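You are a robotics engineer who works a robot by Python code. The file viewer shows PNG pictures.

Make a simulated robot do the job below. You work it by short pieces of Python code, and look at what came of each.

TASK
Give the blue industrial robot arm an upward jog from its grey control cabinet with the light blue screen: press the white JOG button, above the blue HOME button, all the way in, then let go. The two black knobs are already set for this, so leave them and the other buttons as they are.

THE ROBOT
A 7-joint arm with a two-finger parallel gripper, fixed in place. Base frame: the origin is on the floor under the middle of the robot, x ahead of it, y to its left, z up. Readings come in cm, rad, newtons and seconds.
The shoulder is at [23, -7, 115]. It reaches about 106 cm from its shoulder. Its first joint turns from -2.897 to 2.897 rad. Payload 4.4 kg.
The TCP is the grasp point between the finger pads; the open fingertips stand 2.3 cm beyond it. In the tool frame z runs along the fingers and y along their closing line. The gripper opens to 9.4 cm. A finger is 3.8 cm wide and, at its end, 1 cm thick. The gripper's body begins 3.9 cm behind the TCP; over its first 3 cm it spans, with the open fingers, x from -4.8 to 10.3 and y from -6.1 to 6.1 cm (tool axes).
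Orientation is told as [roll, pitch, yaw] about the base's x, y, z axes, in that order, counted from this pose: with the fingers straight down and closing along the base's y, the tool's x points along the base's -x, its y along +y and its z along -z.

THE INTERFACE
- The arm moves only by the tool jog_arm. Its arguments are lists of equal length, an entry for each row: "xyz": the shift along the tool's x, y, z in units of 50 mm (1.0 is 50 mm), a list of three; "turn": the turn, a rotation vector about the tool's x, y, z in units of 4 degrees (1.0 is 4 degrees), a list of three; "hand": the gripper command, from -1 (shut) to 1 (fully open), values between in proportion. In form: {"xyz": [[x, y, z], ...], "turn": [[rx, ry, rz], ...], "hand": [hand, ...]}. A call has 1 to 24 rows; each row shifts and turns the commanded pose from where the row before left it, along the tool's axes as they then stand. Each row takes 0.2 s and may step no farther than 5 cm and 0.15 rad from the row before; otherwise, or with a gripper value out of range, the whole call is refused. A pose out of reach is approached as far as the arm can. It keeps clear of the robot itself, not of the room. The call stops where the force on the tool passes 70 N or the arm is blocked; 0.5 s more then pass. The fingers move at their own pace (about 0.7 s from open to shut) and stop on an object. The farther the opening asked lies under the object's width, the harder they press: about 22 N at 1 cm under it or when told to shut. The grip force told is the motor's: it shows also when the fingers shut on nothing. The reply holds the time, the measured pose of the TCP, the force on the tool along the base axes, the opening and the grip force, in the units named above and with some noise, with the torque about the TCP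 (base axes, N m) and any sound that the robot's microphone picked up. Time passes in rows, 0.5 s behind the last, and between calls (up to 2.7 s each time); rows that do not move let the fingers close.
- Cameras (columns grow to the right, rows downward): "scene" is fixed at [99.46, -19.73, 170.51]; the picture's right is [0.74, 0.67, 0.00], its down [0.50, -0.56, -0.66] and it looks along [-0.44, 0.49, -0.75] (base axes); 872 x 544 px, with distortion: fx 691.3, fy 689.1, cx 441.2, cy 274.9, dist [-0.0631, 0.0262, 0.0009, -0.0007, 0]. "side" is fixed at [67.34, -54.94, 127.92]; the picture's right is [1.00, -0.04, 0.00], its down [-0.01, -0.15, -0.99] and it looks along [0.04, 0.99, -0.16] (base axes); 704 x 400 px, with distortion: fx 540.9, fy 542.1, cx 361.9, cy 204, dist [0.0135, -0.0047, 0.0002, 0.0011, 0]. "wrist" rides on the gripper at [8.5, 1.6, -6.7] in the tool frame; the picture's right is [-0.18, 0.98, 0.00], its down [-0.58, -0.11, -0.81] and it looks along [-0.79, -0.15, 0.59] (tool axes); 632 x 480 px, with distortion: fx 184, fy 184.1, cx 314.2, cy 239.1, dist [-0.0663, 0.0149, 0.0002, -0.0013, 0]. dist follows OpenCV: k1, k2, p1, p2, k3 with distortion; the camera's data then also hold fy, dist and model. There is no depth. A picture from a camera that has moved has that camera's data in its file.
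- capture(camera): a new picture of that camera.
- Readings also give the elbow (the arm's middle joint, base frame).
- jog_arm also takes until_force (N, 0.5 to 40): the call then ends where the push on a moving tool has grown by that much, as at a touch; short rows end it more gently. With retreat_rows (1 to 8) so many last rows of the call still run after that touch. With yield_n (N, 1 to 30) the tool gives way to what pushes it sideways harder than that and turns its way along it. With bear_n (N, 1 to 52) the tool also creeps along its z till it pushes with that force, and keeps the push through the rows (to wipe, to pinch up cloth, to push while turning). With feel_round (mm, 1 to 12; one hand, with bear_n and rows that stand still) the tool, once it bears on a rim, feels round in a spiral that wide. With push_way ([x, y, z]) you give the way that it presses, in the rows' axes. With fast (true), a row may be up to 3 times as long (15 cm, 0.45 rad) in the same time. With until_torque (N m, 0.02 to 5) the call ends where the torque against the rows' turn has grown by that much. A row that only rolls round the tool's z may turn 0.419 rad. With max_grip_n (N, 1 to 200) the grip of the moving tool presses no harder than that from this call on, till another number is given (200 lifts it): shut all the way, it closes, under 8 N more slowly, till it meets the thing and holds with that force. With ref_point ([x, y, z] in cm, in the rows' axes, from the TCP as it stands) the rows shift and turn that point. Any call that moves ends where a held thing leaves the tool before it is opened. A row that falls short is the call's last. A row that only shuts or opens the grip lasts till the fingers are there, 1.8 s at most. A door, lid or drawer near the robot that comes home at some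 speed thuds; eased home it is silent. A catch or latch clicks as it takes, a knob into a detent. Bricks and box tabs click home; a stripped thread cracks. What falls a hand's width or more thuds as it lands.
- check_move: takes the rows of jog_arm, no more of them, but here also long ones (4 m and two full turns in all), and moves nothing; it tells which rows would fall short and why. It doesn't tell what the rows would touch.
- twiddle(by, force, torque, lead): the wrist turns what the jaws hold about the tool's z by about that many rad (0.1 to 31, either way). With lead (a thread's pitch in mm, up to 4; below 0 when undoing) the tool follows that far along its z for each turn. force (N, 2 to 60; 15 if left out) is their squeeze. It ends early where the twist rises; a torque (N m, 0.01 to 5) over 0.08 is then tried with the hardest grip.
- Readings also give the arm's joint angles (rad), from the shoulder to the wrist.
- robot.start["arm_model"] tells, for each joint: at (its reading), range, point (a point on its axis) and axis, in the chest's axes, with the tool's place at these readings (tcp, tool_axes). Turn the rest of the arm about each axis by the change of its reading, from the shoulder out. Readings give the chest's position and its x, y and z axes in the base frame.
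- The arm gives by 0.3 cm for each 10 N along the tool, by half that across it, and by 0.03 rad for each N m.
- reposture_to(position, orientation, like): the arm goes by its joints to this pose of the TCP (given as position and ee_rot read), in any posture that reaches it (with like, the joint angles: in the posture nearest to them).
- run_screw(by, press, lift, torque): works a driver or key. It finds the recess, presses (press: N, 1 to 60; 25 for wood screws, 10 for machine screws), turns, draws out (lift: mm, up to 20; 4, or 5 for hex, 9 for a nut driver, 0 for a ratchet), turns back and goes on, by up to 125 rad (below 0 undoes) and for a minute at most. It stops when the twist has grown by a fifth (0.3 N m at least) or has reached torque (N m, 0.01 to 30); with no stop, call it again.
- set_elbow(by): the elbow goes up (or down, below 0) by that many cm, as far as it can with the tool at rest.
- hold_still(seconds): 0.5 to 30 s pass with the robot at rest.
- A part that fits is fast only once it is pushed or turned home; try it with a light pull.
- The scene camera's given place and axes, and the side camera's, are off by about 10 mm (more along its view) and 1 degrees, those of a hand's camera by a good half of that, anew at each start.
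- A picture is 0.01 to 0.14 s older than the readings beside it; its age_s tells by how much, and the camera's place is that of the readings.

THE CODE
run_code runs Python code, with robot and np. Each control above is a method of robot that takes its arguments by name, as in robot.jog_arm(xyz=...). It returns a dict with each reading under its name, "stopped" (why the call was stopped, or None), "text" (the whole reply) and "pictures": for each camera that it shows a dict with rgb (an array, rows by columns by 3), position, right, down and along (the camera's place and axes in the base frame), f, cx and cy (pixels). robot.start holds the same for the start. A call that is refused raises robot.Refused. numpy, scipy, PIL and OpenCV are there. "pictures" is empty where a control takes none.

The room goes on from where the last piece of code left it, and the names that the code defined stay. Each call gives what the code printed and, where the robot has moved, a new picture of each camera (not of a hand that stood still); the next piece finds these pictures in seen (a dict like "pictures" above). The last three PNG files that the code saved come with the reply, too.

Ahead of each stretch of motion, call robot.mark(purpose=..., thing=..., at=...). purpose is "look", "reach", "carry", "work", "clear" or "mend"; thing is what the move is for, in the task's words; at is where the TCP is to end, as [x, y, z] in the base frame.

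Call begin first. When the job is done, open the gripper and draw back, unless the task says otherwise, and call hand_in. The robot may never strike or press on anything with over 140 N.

Request:
begin()

```text
The code runs in /workdir/runs/start0.
time_s: 0.0
position: [55.03, -2.91, 125.47]
ee_rot: [0.0, 0.001, 0.0]
ft_force: [-0.2, -0.2, 0.4]
torque: [-0.04, 0.0, 0.01]
grip_width: 9.41
grip_force: 0.1
joint angles: [-0.065, -0.201, 0.052, 2.325, 0.012, 1.018, 0.11]
elbow: [17.84, -6.79, 161.66]
chest position: [23.14, -0.06, 114.9]
chest axes: [[1.0, -0.0002, -0.001], [0.0002, 1.0, 0.0002], [0.001, -0.0002, 1.0]]
at 0 s; pictures: scene, wrist, side
```

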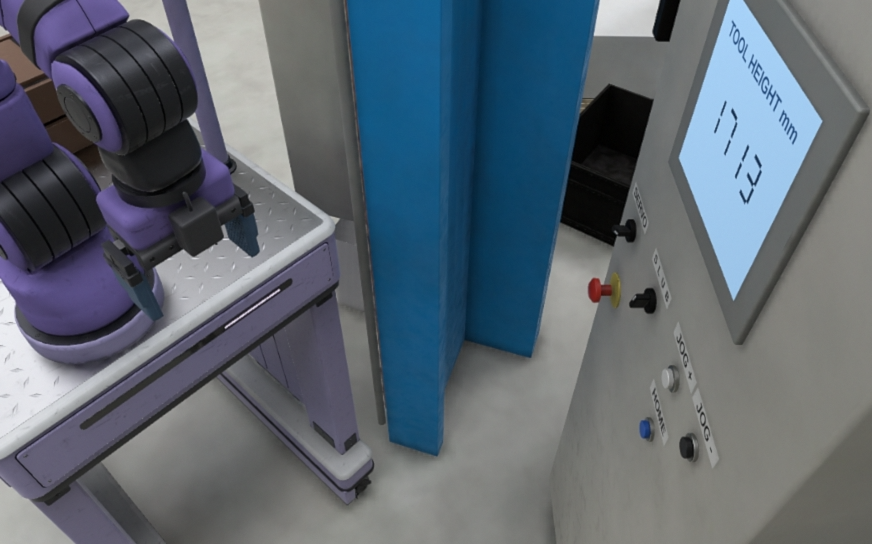

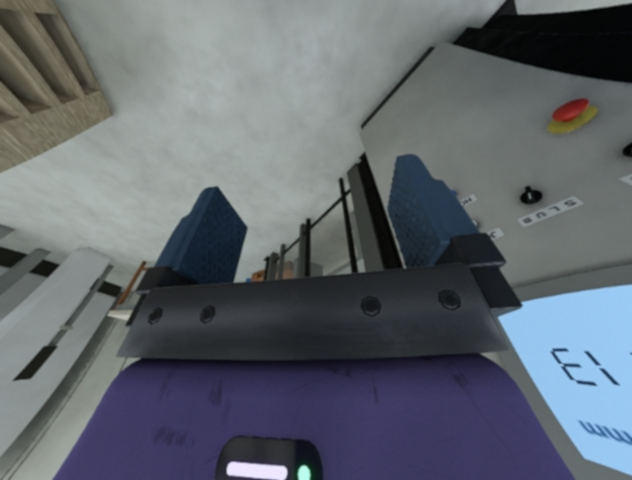

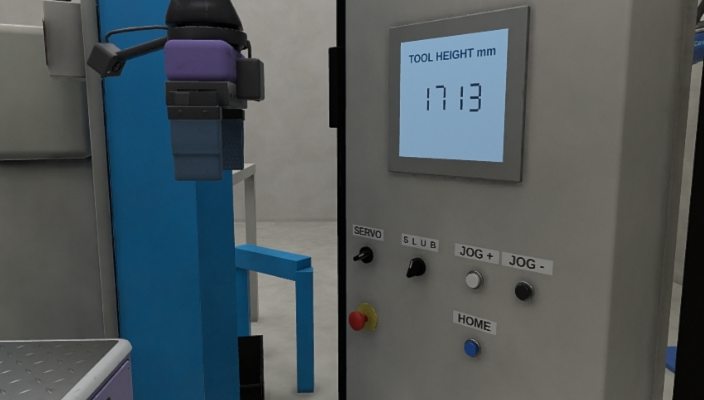

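```python
from PIL import Image
import cv2
S=robot.start
print(S.keys())
for k,p in S['pictures'].items():
    print(k,{a:b for a,b in p.items() if a!='rgb'})
print(S['arm_model'])
def crop(p,x0,y0,x1,y1,s,name):
    im=Image.fromarray(p['rgb']).crop((x0,y0,x1,y1)).resize(((x1-x0)*s,(y1-y0)*s),Image.BICUBIC); im.save(name)
crop(S['pictures']['scene'],570,180,750,480,4,'a.png')
crop(S['pictures']['side'],335,215,565,375,5,'b.png')
crop(S['pictures']['wrist'],432,70,632,270,5,'c.png')
```

```text
dict_keys(['stopped', 'text', 'time_s', 'position', 'ee_rot', 'ft_force', 'torque', 'grip_width', 'grip_force', 'joint angles', 'elbow', 'chest position', 'chest axes', 'pictures', 'arm_model'])
scene {'position': array([ 99.46, -19.73, 170.51]), 'right': array([0.7419, 0.6705, 0.    ]), 'down': array([ 0.5033, -0.5569, -0.6608]), 'along': array([-0.443 ,  0.4902, -0.7506]), 'f': 691.3, 'cx': 441.2, 'cy': 274.9, 'fy': 689.1, 'dist': array([-0.0631,  0.0262,  0.0009, -0.0007,  0.    ]), 'model': 'radial', 'age_s': 0.074}
wrist {'position': array([ 46.39,  -1.45, 132.22]), 'right': array([1.865e-01, 9.824e-01, 4.000e-04]), 'down': array([ 0.5806, -0.1106,  0.8066]), 'along': array([ 0.7926, -0.1502, -0.591 ]), 'f': 184.0, 'cx': 314.2, 'cy': 239.1, 'fy': 184.1, 'dist': array([-0.0663,  0.0149,  0.0002, -0.0013,  0.    ]), 'model': 'radial', 'age_s': 0.09}
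side {'position': array([ 67.34, -54.94, 127.92]), 'right': array([ 0.999 , -0.0444,  0.    ]), 'down': array([-0.0069, -0.155 , -0.9879]), 'along': array([ 0.0439,  0.9869, -0.1552]), 'f': 540.9, 'cx': 361.9, 'cy': 204.0, 'fy': 542.1, 'dist': array([ 0.0135, -0.0047,  0.0002,  0.0011,  0.    ]), 'model': 'radial', 'age_s': 0.088}
{'at': [-0.06475, -0.20089, 0.05253, 2.32513, 0.01222, 1.01718, 0.10996], 'range': [[-2.86234, 2.86234], [-1.46608, 2.05949], [-2.56563, 2.56563], [0.03491, 2.56563], [-2.86234, 2.86234], [-2.00713, 2.00713], [-3.00197, 3.00197]], 'point': [[-0.09, -6.98, -15.95], [-0.11, -6.98, 0.05], [-2.91, -7.15, 13.76], [-5.37, -7.08, 46.58], [8.0, -5.56, 43.2], [31.8, -2.94, 28.43], [31.81, -2.95, 21.43]], 'axis': [[0.001, -0.0002, -1.0], [-0.0647, 0.9979, -0.0003], [-0.2001, -0.0127, 0.9797], [-0.1159, 0.9932, -0.0108], [0.846, 0.093, -0.5249], [-0.1095, 0.994, -0.0004], [0.001, -0.0003, -1.0]], 'slides': [False, False, False, False, False, False, False], 'tcp': [31.82, -2.95, 10.73], 'tool_axes': [[-1.0, 0.0003, -0.001], [0.0003, 1.0, -0.0003], [0.001, -0.0003, -1.0]]}
at 0 s; pictures: a.png, b.png, c.png
```

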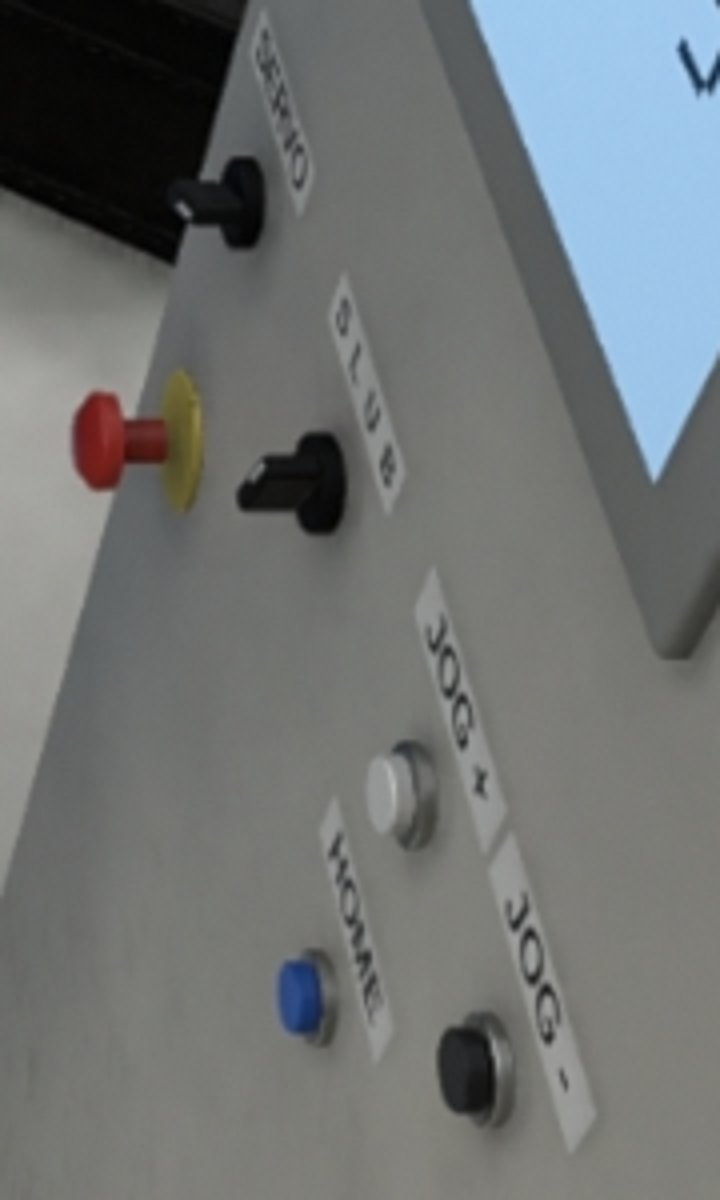

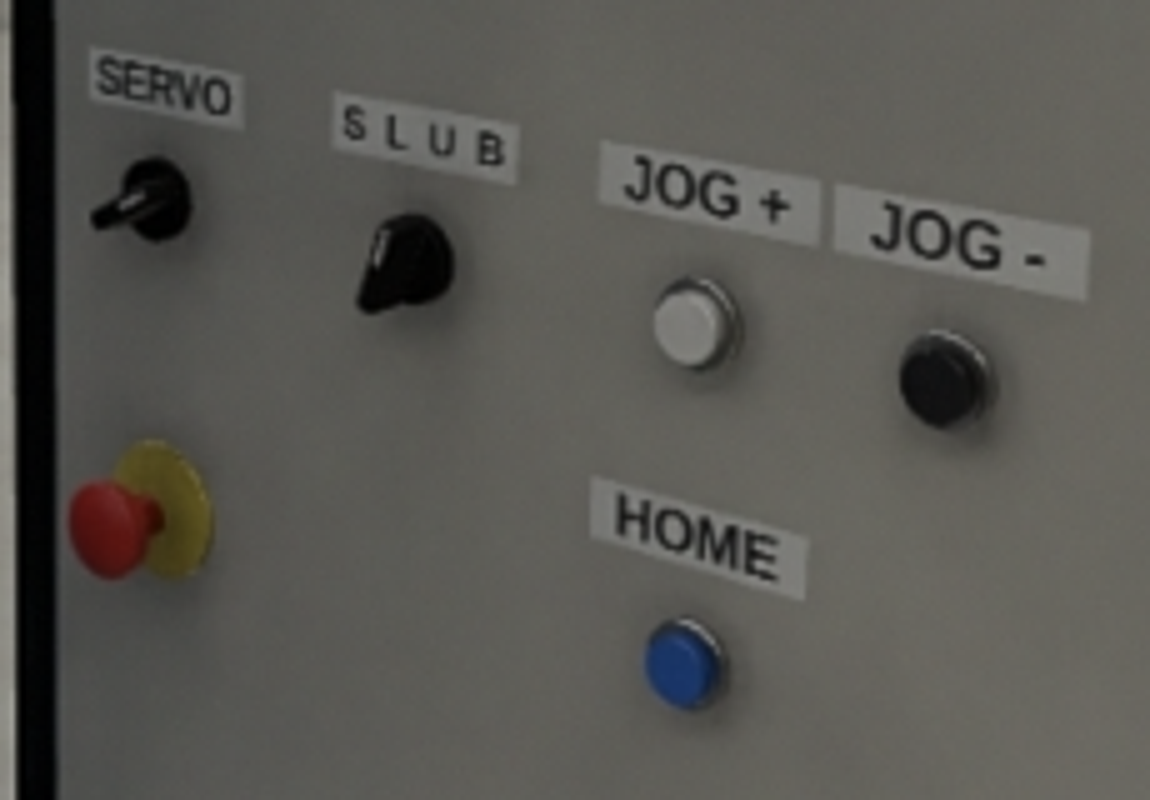

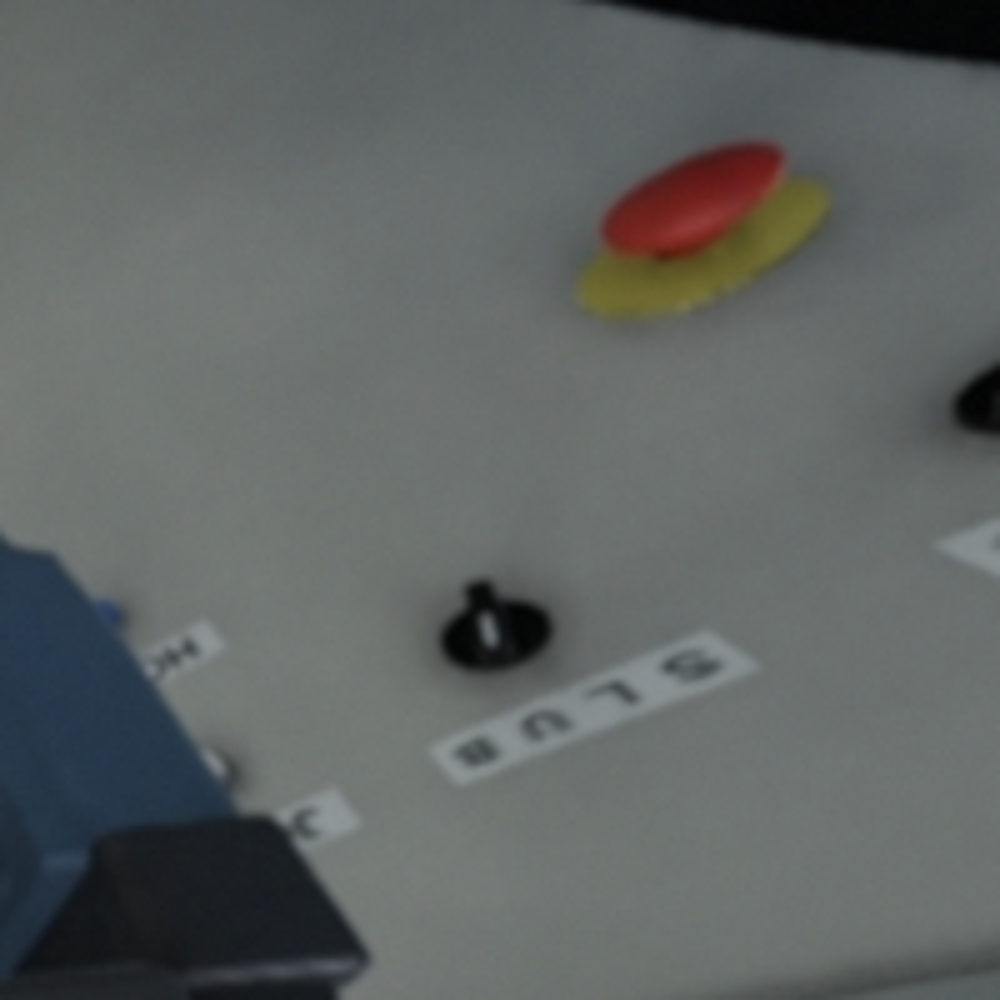

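```python
np.set_printoptions(precision=3,suppress=True,linewidth=150)
P0=S['pictures']
def KD(p): return np.array([[p['f'],0,p['cx']],[0,p['fy'],p['cy']],[0,0,1.]]),np.array(p['dist'],float)
def RC(p): return np.array([p['right'],p['down'],p['along']],float)
def ray(p,uv):
    K,D=KD(p)
    x=cv2.undistortPointsIter(np.array([[uv]],float),K,D,None,None,(3,100,1e-9))[0,0]
    d=RC(p).T@np.array([x[0],x[1],1]); return np.array(p['position'],float),d/np.linalg.norm(d)
def proj(p,X):
    K,D=KD(p); X=np.atleast_2d(X).astype(float)
    c=(RC(p)@(X-p['position']).T).T
    return cv2.projectPoints(c,np.zeros(3),np.zeros(3),K,D)[0][:,0]
def tri(rs):
    A=np.zeros((3,3));b=np.zeros(3)
    for o,d in rs:
        M=np.eye(3)-np.outer(d,d);A+=M;b+=M@o
    X=np.linalg.solve(A,b)
    return X,[np.linalg.norm(np.cross(X-o,d)) for o,d in rs]
a=lambda u,v:(570+u/4-.5,180+v/4-.5)
b=lambda u,v:(335+u/5-.5,215+v/5-.5)
c=lambda u,v:(432+u/5-.5,70+v/5-.5)
F={'white':dict(scene=a(382,795),side=b(685,328)),
'blue':dict(scene=a(290,998),side=b(678,668)),
'black':dict(scene=a(453,1072),side=b(935,384)),
'red':dict(scene=a(88,441),side=b(103,530),wrist=c(693,196)),
'jp_tl':dict(scene=a(434,566),side=b(601,141),wrist=c(358,820)),
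'jp_bl':dict(scene=a(415,608),side=b(599,203),wrist=c(333,789)),
'jp_tr':dict(scene=a(508,815),side=b(822,181)),
'jp_br':dict(scene=a(486,856),side=b(818,247)),
'jm_tl':dict(scene=a(511,830),side=b(836,184)),
'jm_bl':dict(scene=a(489,868),side=b(833,249)),
'jm_tr':dict(scene=a(597,1113),side=b(1091,230)),
'jm_br':dict(scene=a(572,1153),side=b(1086,301)),
'h_tl':dict(scene=a(335,796),side=b(592,477)),
'h_bl':dict(scene=a(319,832),side=b(590,536)),
'h_tr':dict(scene=a(395,1029),side=b(809,538)),
'h_br':dict(scene=a(377,1063),side=b(805,601)),
's_tl':dict(scene=a(344,272),side=b(334,92),wrist=c(761,665)),
's_bl':dict(scene=a(328,310),side=b(333,148),wrist=c(712,631)),
's_tr':dict(scene=a(407,477),side=b(520,127),wrist=c(461,786)),
's_br':dict(scene=a(390,517),side=b(517,186),wrist=c(428,749)),
'sv_tl':dict(scene=a(263,8),side=b(90,47)),
'sv_bl':dict(scene=a(249,45),side=b(90,99)),
'sv_tr':dict(scene=a(316,178),side=b(243,75)),
'sv_br':dict(scene=a(301,216),side=b(243,131),wrist=c(934,545)),
}
X={}
for k,f in F.items():
    X[k],e=tri([ray(P0[n],uv) for n,uv in f.items() if n!='wrist'])
    s=''
    if 'wrist' in f: s=(proj(P0['wrist'],X[k])[0]-f['wrist'], tri([ray(P0[n],uv) for n,uv in f.items()]))
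    print(k,X[k],np.round(e,2),s)
L=np.array([X[k] for k in X if '_' in k]);m=L.mean(0)
u,s,vt=np.linalg.svd(L-m);print(m,s,vt)
crop(P0['scene'],80,150,280,330,5,'a.png')
crop(P0['side'],80,0,280,200,5,'b.png')
```

```text
white [ 89.343  30.947 101.543] [0.01 0.01] 
blue [89.386 30.611 89.817] [0. 0.] 
black [ 95.446  24.209 101.73 ] [0.01 0.01] 
red [70.527 47.119 88.629] [0. 0.] (array([-20.711,  10.647]), (array([69.958, 49.153, 87.74 ]), [np.float64(1.012952381851914), np.float64(0.6426029060725212), np.float64(1.147252940849057)]))
jp_tl [ 87.251  34.937 106.979] [0.01 0.01] (array([-9.293,  2.9  ]), (array([ 87.11 ,  36.281, 106.499]), [np.float64(0.7010030206101006), np.float64(0.473739199186407), np.float64(0.7585131957485823)]))
jp_bl [ 87.226  35.004 104.797] [0.04 0.04] (array([-8.918,  1.977]), (array([ 87.115,  36.248, 104.42 ]), [np.float64(0.6982224450104217), np.float64(0.4186937006972289), np.float64(0.7936017752903534)]))
jp_tr [ 93.047  28.64  107.057] [0.01 0.01] 
jp_br [ 93.019  28.692 104.868] [0.01 0.01] 
jm_tl [ 93.361  28.249 107.062] [0.01 0.01] 
jm_bl [ 93.333  28.32  104.927] [0.05 0.05] 
jm_tr [ 99.121  22.129 107.134] [0.05 0.05] 
jm_br [ 99.127  22.148 104.938] [0.02 0.02] 
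h_tl [87.229 34.682 95.054] [0.03 0.03] 
h_bl [87.211 34.647 92.916] [0.04 0.04] 
h_tr [93.021 28.498 95.158] [0. 0.] 
h_br [92.993 28.494 92.99 ] [0.03 0.03] 
s_tl [ 79.103  43.683 106.9  ] [0.01 0.01] (array([-19.151,   4.719]), (array([ 78.759,  45.293, 106.475]), [np.float64(0.8436294456612828), np.float64(0.5337752366333247), np.float64(0.9780366862077591)]))
s_bl [ 79.021  43.866 104.773] [0.09 0.09] (array([-16.745,   3.97 ]), (array([ 78.721,  45.343, 104.4  ]), [np.float64(0.76010971247983), np.float64(0.5547597576111714), np.float64(0.9427863732879981)]))
s_tr [ 84.933  37.453 106.919] [0. 0.] (array([-12.751,   2.319]), (array([ 84.743,  38.951, 106.549]), [np.float64(0.864663621811301), np.float64(0.47215453533352164), np.float64(0.9954872916631881)]))
s_br [ 84.878  37.607 104.769] [0.03 0.03] (array([-10.988,   2.464]), (array([ 84.707,  38.999, 104.37 ]), [np.float64(0.7749045282731742), np.float64(0.4568326200232671), np.float64(0.8885639675359829)]))
sv_tl [ 70.275  53.205 106.808] [0.05 0.05] 
sv_bl [ 70.152  53.439 104.681] [0.1 0.1] 
sv_tr [ 76.06   46.979 106.841] [0.11 0.11] 
sv_br [ 75.977  47.221 104.655] [0.02 0.02] (array([-24.366,   5.778]), (array([ 75.609,  48.748, 104.31 ]), [np.float64(0.8147601384213188), np.float64(0.5135510896867646), np.float64(0.9986424295056898)]))
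[ 86.317  35.895 103.511] [56.338 21.217  0.206] [[-0.675  0.732  0.092]
 [ 0.072 -0.058  0.996]
 [ 0.734  0.679 -0.014]]
at 0 s; pictures: a.png, b.png
```

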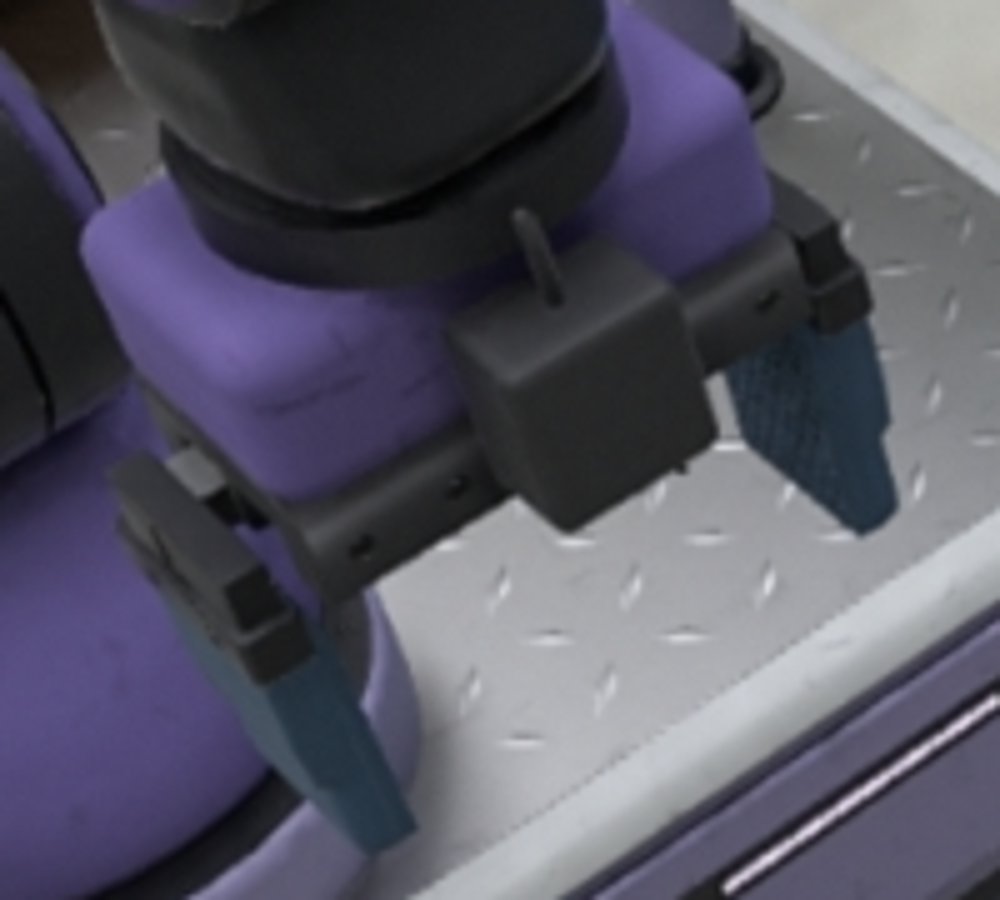

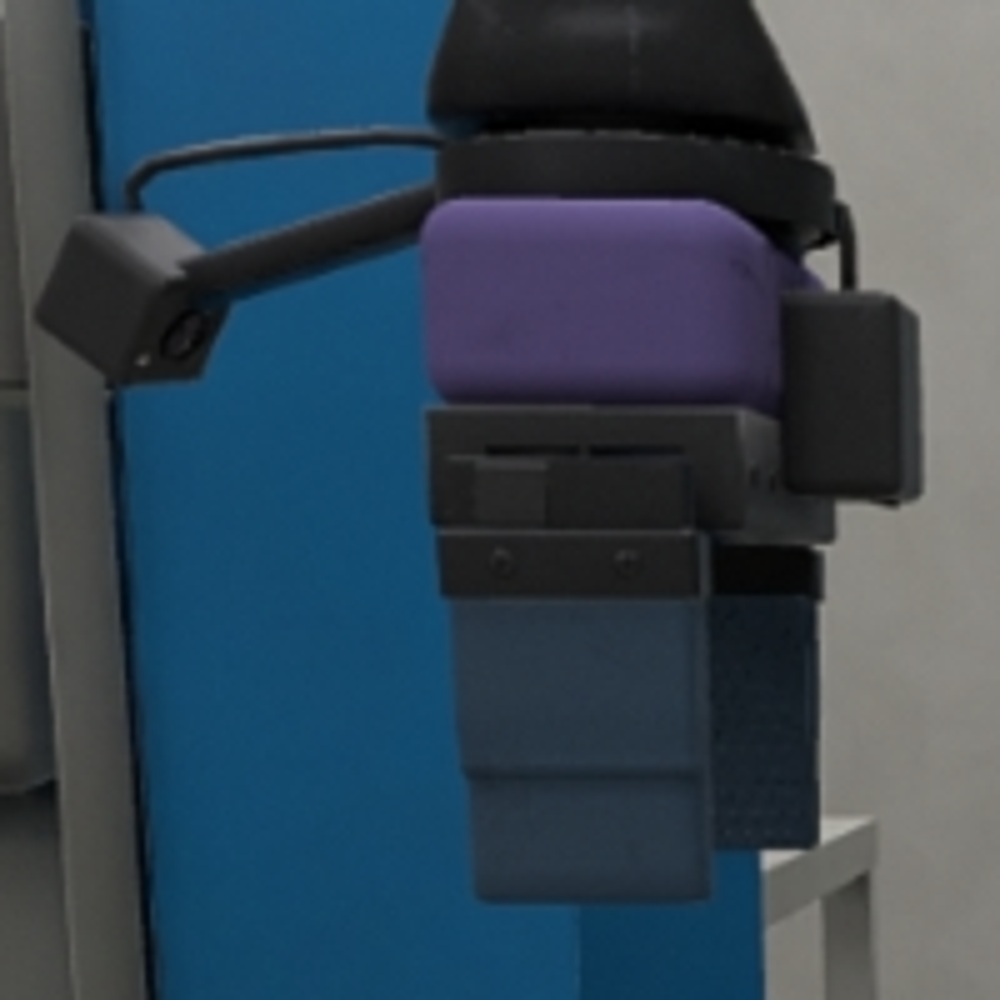

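```python
from scipy.spatial.transform import Rotation as Rot, Slerp
from scipy.optimize import least_squares
R0=np.diag([-1.,1,-1])
def Rtool(r): return Rot.from_euler('xyz',r['ee_rot']).as_matrix()@R0
T=np.array(S['position']);R=Rtool(S)
for sx in(1,-1):
  for y in(-5.7,-4.7,4.7,5.7):
    Xw=T+R@np.array([sx*1.9,y,2.3])
    print(sx,y,(proj(P0['scene'],Xw)[0]+.5-[80,150])*5,(proj(P0['side'],Xw)[0]+.5-[80,0])*5)
print('table corner',tri([ray(P0['scene'],(333,222)),ray(P0['side'],(130,342))]))
AM=S['arm_model'];CP=np.array(S['chest position']);CA=np.array(S['chest axes']).T
def fk(q,pts=False):
    Rr=np.eye(3);t=np.zeros(3);out=[]
    for i in range(7):
        p=np.array(AM['point'][i]);ax=np.array(AM['axis'][i]);ax=ax/np.linalg.norm(ax)
        out.append(CP+CA@(Rr@p+t))
        Ri=Rot.from_rotvec(ax*(q[i]-AM['at'][i])).as_matrix()
        t=t+Rr@(p-Ri@p);Rr=Rr@Ri
    pos=CP+CA@(Rr@np.array(AM['tcp'])+t);Rt=CA@Rr@np.array(AM['tool_axes']).T
    return (pos,Rt,np.array(out)) if pts else (pos,Rt)
q0=np.array(S['joint angles']);print(fk(q0,True))
n=np.array([.734,.679,0]);n/=np.linalg.norm(n)
def Rgoal(n,tilt=0):
    z=n*np.cos(tilt)+np.array([0,0,-1])*np.sin(tilt); y=np.cross([0,0,1],n); x=np.cross(y,z); return np.array([x,y,z]).T
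def rows(T0,Ra,poses):
    xyz=[];tr=[]
    for T1,R1 in poses:
        xyz.append((Ra.T@(T1-T0)/5).tolist());tr.append((Rot.from_matrix(Ra.T@R1).as_rotvec()/np.radians(4)).tolist());T0,Ra=T1,R1
    return xyz,tr
def prof(N,e=3):
    w=np.array([min(1,(i+.7)/e,(N-i-.3)/e) for i in range(N)]);return np.cumsum(w)/w.sum()
def line(T0,Ra,T1,R1,N,e=3):
    sl=Slerp([0,1],Rot.from_matrix([Ra,R1]));return [(T0+(T1-T0)*s,sl(min(s,1)).as_matrix()) for s in prof(N,e)]
def ik(Tg,Rg,q):
    for _ in range(200):
        def err(q):
            p,r=fk(q);return np.r_[(Tg-p)/100,Rot.from_matrix(Rg@r.T).as_rotvec()*.3]
        e=err(q)
        if np.linalg.norm(e)<1e-5:break
        J=np.array([(e-err(q+1e-5*np.eye(7)[i]))/1e-5 for i in range(7)]).T
        q=q+J.T@np.linalg.solve(J@J.T+1e-4*np.eye(6),e)
    return q
for tilt in(0,15,30):
    Rg=Rgoal(n,np.radians(tilt));Tg=X['white']-n*10
    ps=line(T,R,Tg,Rg,18);xyz,tr=rows(T,R,ps)
    print(tilt,Tg,robot.check_move(xyz=xyz,turn=tr,hand=[-1]*18)['text'])
    q=q0.copy()
    for p_,r_ in ps:
        q=ik(p_,r_,q)
        if tilt==0:print(q)
    print(q,fk(q,True)[2][[3,5]])
```

```text
1 -5.7 [311.247 725.663] [452.447 880.973]
1 -4.7 [359.16  694.267] [470.138 874.98 ]
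1 4.7 [778.787 420.32 ] [605.942 828.969]
1 5.7 [820.355 393.292] [617.787 824.955]
-1 -5.7 [428.452 837.768] [679.496 880.202]
-1 -4.7 [476.902 804.613] [692.337 874.249]
-1 4.7 [900.264 515.828] [790.991 828.503]
-1 5.7 [942.102 487.388] [799.603 824.509]
table corner (array([34.309, 27.118, 93.683]), [np.float64(0.38632895434106773), np.float64(0.3863289543410604)])
(array([ 54.961,  -3.033, 125.606]), array([[-1.   ,  0.001, -0.001],
       [ 0.001,  1.   , -0.   ],
       [ 0.001, -0.   , -1.   ]]), array([[ 23.033,  -7.037,  98.949],
       [ 23.029,  -7.04 , 114.949],
       [ 20.241,  -7.213, 128.661],
       [ 17.81 ,  -7.152, 161.483],
       [ 31.178,  -5.637, 158.094],
       [ 54.968,  -3.024, 143.306],
       [ 54.967,  -3.033, 136.306]]))
0 [ 82.003  24.157 101.543] every row is in reach
[-0.071 -0.192  0.057  2.331  0.02   0.98   0.107]
[-0.084 -0.179  0.062  2.344  0.04   0.896  0.091]
[-0.104 -0.153  0.07   2.366  0.074  0.759  0.06 ]
[-0.129 -0.118  0.074  2.389  0.123  0.6    0.009]
[-0.16  -0.075  0.072  2.411  0.201  0.437 -0.076]
[-0.199 -0.023  0.059  2.43   0.368  0.274 -0.256]
[-0.158  0.037  0.124  2.444  0.94   0.135 -0.846]
[-0.255  0.107  0.046  2.452  2.232  0.161 -2.16 ]
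[-0.383  0.185 -0.073  2.452  2.605  0.324 -2.552]
[-0.441  0.27  -0.121  2.443  2.72   0.499 -2.687]
[-0.467  0.361 -0.137  2.424  2.774  0.671 -2.764]
[-0.48   0.454 -0.141  2.393  2.804  0.834 -2.82 ]
[-0.486  0.548 -0.138  2.351  2.82   0.987 -2.866]
[-0.489  0.64  -0.132  2.296  2.827  1.127 -2.907]
[-0.491  0.732 -0.125  2.23   2.827  1.253 -2.944]
[-0.492  0.812 -0.119  2.161  2.821  1.355 -2.976]
[-0.492  0.861 -0.116  2.112  2.815  1.413 -2.994]
[-0.492  0.881 -0.115  2.091  2.812  1.435 -3.002]
[-0.492  0.881 -0.115  2.091  2.812  1.435 -3.002] [[ 57.299  10.795 141.411]
 [ 69.017  12.129 101.547]]
15 [ 82.003  24.157 101.543] every row is in reach
[ 0.459  1.293  1.14   2.103 -0.09  -0.799 -1.115] [[ 65.355 -23.701 126.061]
 [ 69.452  12.55  106.131]]
30 [ 82.003  24.157 101.543] every row is in reach
[ 0.226  0.917  0.817  2.072  0.028 -0.584 -0.744] [[ 61.484 -12.759 141.048]
 [ 70.749  13.752 110.397]]
at 0 s; pictures: scene, wrist, side
```

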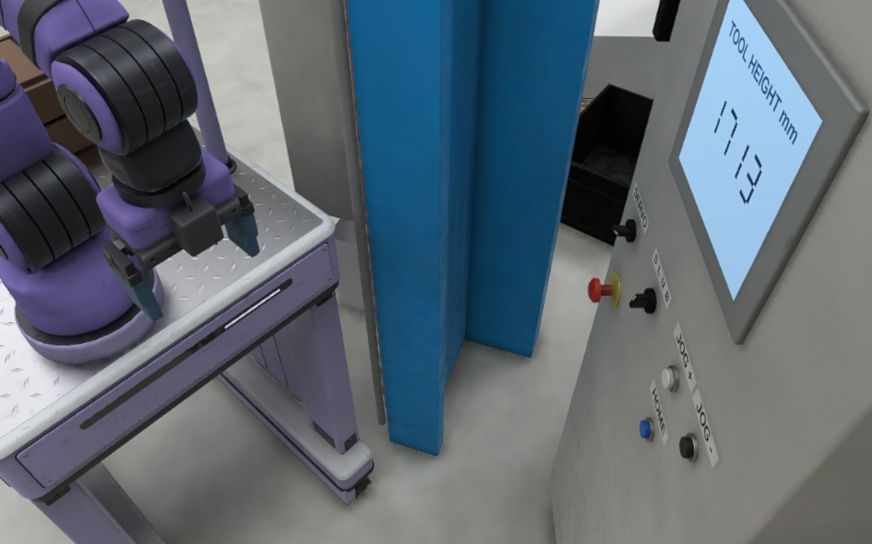

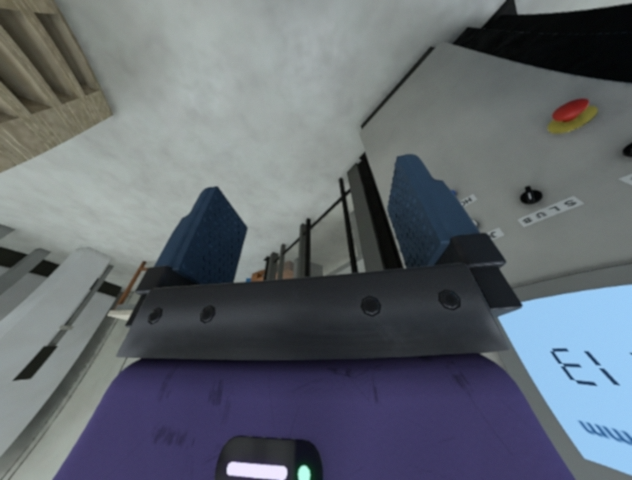

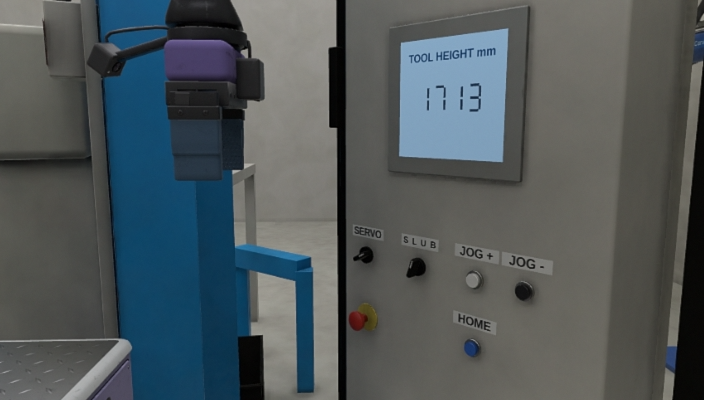

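```python
a2=lambda u,v:(80+u/5-.5,150+v/5-.5)
b2=lambda u,v:(80+u/5-.5,v/5-.5)
known=[('scene',P0['scene'],T+R@np.array(t),a2(*uv)) for t,uv in [((-1.9,-5.7,2.3),(368,857)),((-1.9,-4.7,2.3),(416,828)),((-1.9,4.7,2.3),(861,538)),((-1.9,5.7,2.3),(900,511))]]
known+=[('side',P0['side'],T+R@np.array(t),b2(*uv)) for t,uv in [((1.9,-5.7,2.3),(476,903)),((-1.9,-5.7,2.3),(703,903)),((-1.9,4.7,2.3),(813,850))]]
obs=[(n_,P0[n_],k,uv) for k,f in F.items() for n_,uv in f.items()]
cams=['scene','side','wrist']
def adj(p,d):
    q=dict(p);Rc=RC(p);Rn=Rot.from_rotvec(d[:3]).as_matrix()@Rc
    q['right'],q['down'],q['along']=Rn;q['position']=np.array(p['position'])+Rc.T@d[3:];return q
def BA():
    keys=list(X)
    def res(v):
        D={c_:v[6*i:6*i+6] for i,c_ in enumerate(cams)};th,dd=v[18:20]
        XX=dict(zip(keys,v[20:].reshape(-1,3)));r=[]
        for c_ in cams:
            s=.55 if c_=='wrist' else 1
            r+=list(D[c_][:3]/(.011*s))+list(D[c_][3:]/(np.array([.6,.6,1])*s))
        for c_,p,Xw,uv in known:r+=list((proj(adj(p,D[c_]),Xw)[0]-uv)/1.3)
        for c_,p,k,uv in obs:r+=list((proj(adj(p,D[c_]),XX[k])[0]-uv)/((1 if c_=='wrist' else .5)*(4 if k=='red' else 1)))
        nn=np.array([np.cos(th),np.sin(th),0])
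        for k in keys:
            if '_' in k:r.append((XX[k]@nn-dd)/.05)
        for suf in('_t','_b'):
            z=np.array([XX[k][2] for k in keys if suf in k and k[0]!='h']);r+=list((z-z.mean())/.05)
        return np.array(r)
    v0=np.r_[np.zeros(18),.746,87.7,np.array([X[k] for k in keys]).ravel()]
    o=least_squares(res,v0);v=o.x;C=np.linalg.inv(o.jac.T@o.jac)
    print('cost',o.cost,len(o.fun),'cams',v[:18].reshape(3,6),'plane',np.degrees(v[18]),v[19],'sd',np.sqrt(np.diag(C))[18:23])
    return dict(zip(keys,v[20:].reshape(-1,3))),np.array([np.cos(v[18]),np.sin(v[18]),0]),v[19],{c_:v[6*i:6*i+6] for i,c_ in enumerate(cams)}
XX,n,dd,DC=BA()
for k in('white','blue','black','red'):print(k,XX[k],dd-XX[k]@n)
W=XX['white'];Rg=Rgoal(n);Tg=W-n*13
def goalq(Tg,Rg):
    def r(q):
        p,rr=fk(q);return np.r_[(Tg-p)*10,Rot.from_matrix(Rg@rr.T).as_rotvec()*300,(q-q0)*np.array([1,1,2,1,1,1,1])]
    return least_squares(r,[-.4,.8,0,2.1,-.3,-1.4,0]).x
qg=goalq(Tg,Rg);print(qg)
for s in np.linspace(0,1,11):
    p,r_,pts=fk(q0+(qg-q0)*s,True);print(round(s,1),p,'gap',round(dd-(p+r_[:,2]*2.3)@n,1),'elbow',pts[3],'wrist',pts[5])
print(Rot.from_matrix(Rg@R0.T).as_euler('xyz'))
```

```text
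cost 16.590470041119932 180 cams [[-0.015 -0.002  0.011  0.515  0.304  0.635]
 [-0.002  0.003 -0.007 -0.442 -0.215  0.545]
 [ 0.001  0.001  0.001  0.134  0.004  0.397]] plane 42.950188953376056 88.63291304470746 sd [0.007 0.521 0.315 0.412 0.4  ]
white [ 88.953  32.88  101.346] 1.1211217362473604
blue [88.951 32.859 89.339] 1.1366057950445878
black [ 95.156  26.079 101.472] 1.214870634954437
red [69.696 49.677 88.245] 3.7714909880795062
[-0.26   0.878  0.176  2.153 -0.378 -1.411 -0.082]
0.0 [ 54.961  -3.033 125.606] gap 50.5 elbow [ 17.81   -7.152 161.483] wrist [ 54.968  -3.024 143.306]
0.1 [ 60.761  -1.687 122.796] gap 45.1 elbow [ 22.831  -6.778 161.774] wrist [ 58.046  -1.643 140.286]
0.2 [ 66.117   0.223 120.031] gap 39.5 elbow [ 27.834  -6.208 161.521] wrist [ 60.784  -0.163 136.904]
0.3 [ 70.87    2.687 117.321] gap 34.1 elbow [ 32.757  -5.449 160.726] wrist [ 63.141   1.393 133.191]
0.4 [ 74.875   5.636 114.678] gap 28.8 elbow [ 37.536  -4.514 159.4  ] wrist [ 65.078   2.999 129.182]
0.5 [ 78.009   8.943 112.123] gap 24.0 elbow [ 42.11   -3.42  157.558] wrist [ 66.563   4.626 124.916]
0.6 [ 80.189  12.435 109.681] gap 19.7 elbow [ 46.424  -2.188 155.221] wrist [ 67.569   6.243 120.437]
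0.7 [ 81.381  15.906 107.375] gap 16.2 elbow [ 50.422  -0.842 152.418] wrist [ 68.075   7.817 115.79 ]
0.8 [ 81.603  19.134 105.221] gap 13.7 elbow [ 54.057   0.591 149.18 ] wrist [ 68.066   9.318 111.025]
0.9 [ 80.92   21.903 103.219] gap 12.2 elbow [ 57.284   2.079 145.545] wrist [ 67.534  10.711 106.193]
1.0 [ 79.438  24.022 101.346] gap 11.8 elbow [ 60.066   3.59  141.557] wrist [ 66.479  11.966 101.346]
[ 0.75  -1.571  0.   ]
at 0 s; pictures: none, as the robot has not moved
```

```python
yaw=np.arctan2(n[1],n[0])
robot.mark(purpose="reach",thing="white JOG button",at=Tg.tolist())
r1=robot.reposture_to(position=Tg.tolist(),orientation=[0,-np.pi/2,float(yaw)],like=qg.tolist())
print(r1['text']);print(Rtool(r1),Rg,fk(np.array(r1['joint angles'])))
```

```text
time_s: 5.0
position: [79.33, 23.95, 101.42]
ee_rot: [-0.113, -1.568, 0.859]
ft_force: [0.2, -0.3, -0.1]
torque: [0.02, 0.03, 0.03]
grip_width: 9.41
grip_force: 0.1
joint angles: [-0.246, 0.876, 0.192, 2.159, -0.377, -1.408, -0.096]
elbow: [60.1, 2.93, 141.76]
chest position: [23.23, 0.01, 114.95]
chest axes: [[1.0, 0.0, -0.0014], [0.0, 1.0, -0.0001], [0.0014, 0.0001, 1.0]]
[[-0.002 -0.679  0.734]
 [-0.002  0.734  0.679]
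 [-1.    -0.    -0.003]] [[ 0.    -0.681  0.732]
 [ 0.     0.732  0.681]
 [-1.     0.     0.   ]] (array([ 79.323,  23.879, 101.469]), array([[ 0.   , -0.679,  0.735],
       [-0.002,  0.735,  0.679],
       [-1.   , -0.002, -0.001]]))
at 5 s; pictures: scene, wrist, side
```

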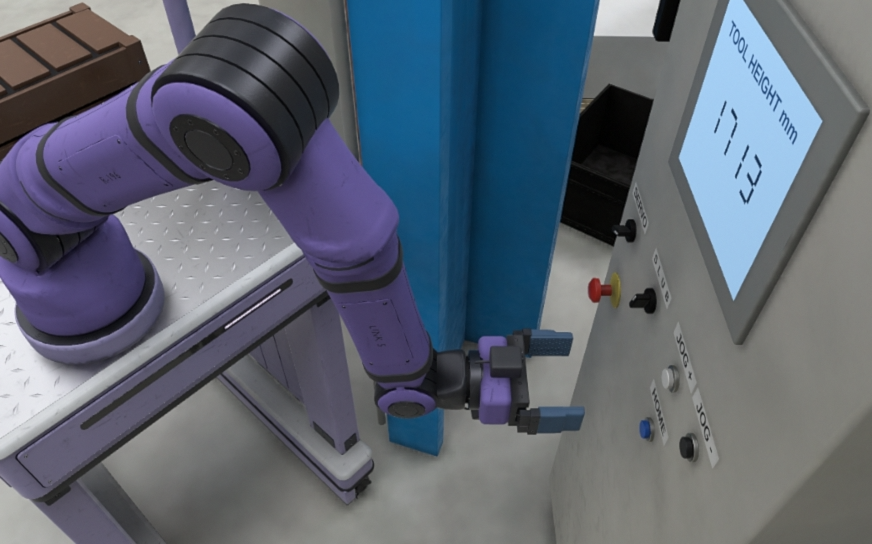

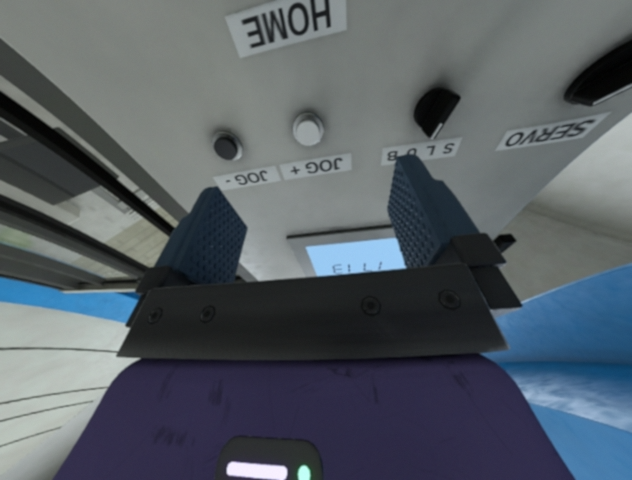

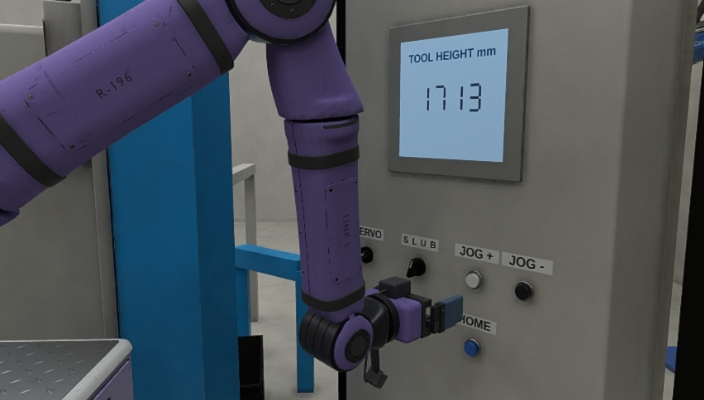

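```python
P1=dict(seen);T1=np.array(r1['position']);R1=Rtool(r1)
crop(P1['scene'],510,315,700,445,6,'a.png')
crop(P1['side'],410,255,510,345,10,'b.png')
crop(P1['wrist'],195,0,475,210,5,'c.png')
for sx in(1,-1):
  for y in(-5.7,-4.7,4.7,5.7):
    Xw=T1+R1@np.array([sx*1.9,y,2.3])
    print(sx,y,(proj(adj(P1['scene'],DC['scene']),Xw)[0]+.5-[510,315])*6,(proj(adj(P1['side'],DC['side']),Xw)[0]+.5-[410,255])*10,(proj(adj(P1['wrist'],DC['wrist']),Xw)[0]+.5-[195,0])*5)
for k in XX:print(k,(proj(adj(P1['wrist'],DC['wrist']),XX[k])[0]+.5-[195,0])*5)
```

```text
1 -5.7 [415.714 687.453] [535.124 611.068] [116.373 996.708]
1 -4.7 [408.77  641.696] [478.521 594.386] [187.633 984.265]
1 4.7 [348.139 245.099] [ -8.719 450.882] [981.675 859.965]
1 5.7 [342.148 206.198] [-56.228 436.899] [1075.974  846.915]
-1 -5.7 [448.961 584.041] [540.747 361.583] [ 258.057 1177.815]
-1 -4.7 [441.452 537.441] [483.705 346.985] [ 316.981 1170.449]
-1 4.7 [376.097 134.89 ] [ -7.037 221.462] [ 944.641 1094.082]
-1 5.7 [369.659  95.538] [-54.86  209.236] [1017.38  1085.477]
white [593.996 668.335]
blue [ 358.616 -607.754]
black [185.76  760.211]
red [ 1864816.411 -1579623.054]
jp_tl [803.958 842.424]
jp_bl [805.01  761.445]
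jp_tr [472.122 894.949]
jp_br [449.113 821.584]
jm_tl [454.288 898.062]
jm_bl [432.071 825.201]
jm_tr [166.488 948.155]
jm_br [122.905 883.676]
h_tl [793.203 150.88 ]
h_bl [793.017 -96.048]
h_tr [272.531 297.191]
h_br [208.15  100.157]
s_tl [1312.93   770.907]
s_bl [1358.512  680.3  ]
s_tr [945.469 821.346]
s_br [959.92  737.176]
sv_tl [1949.654  674.202]
sv_bl [2112.005  543.851]
sv_tr [1508.539  744.405]
sv_br [1578.477  646.529]
at 5 s; pictures: a.png, b.png, c.png
```

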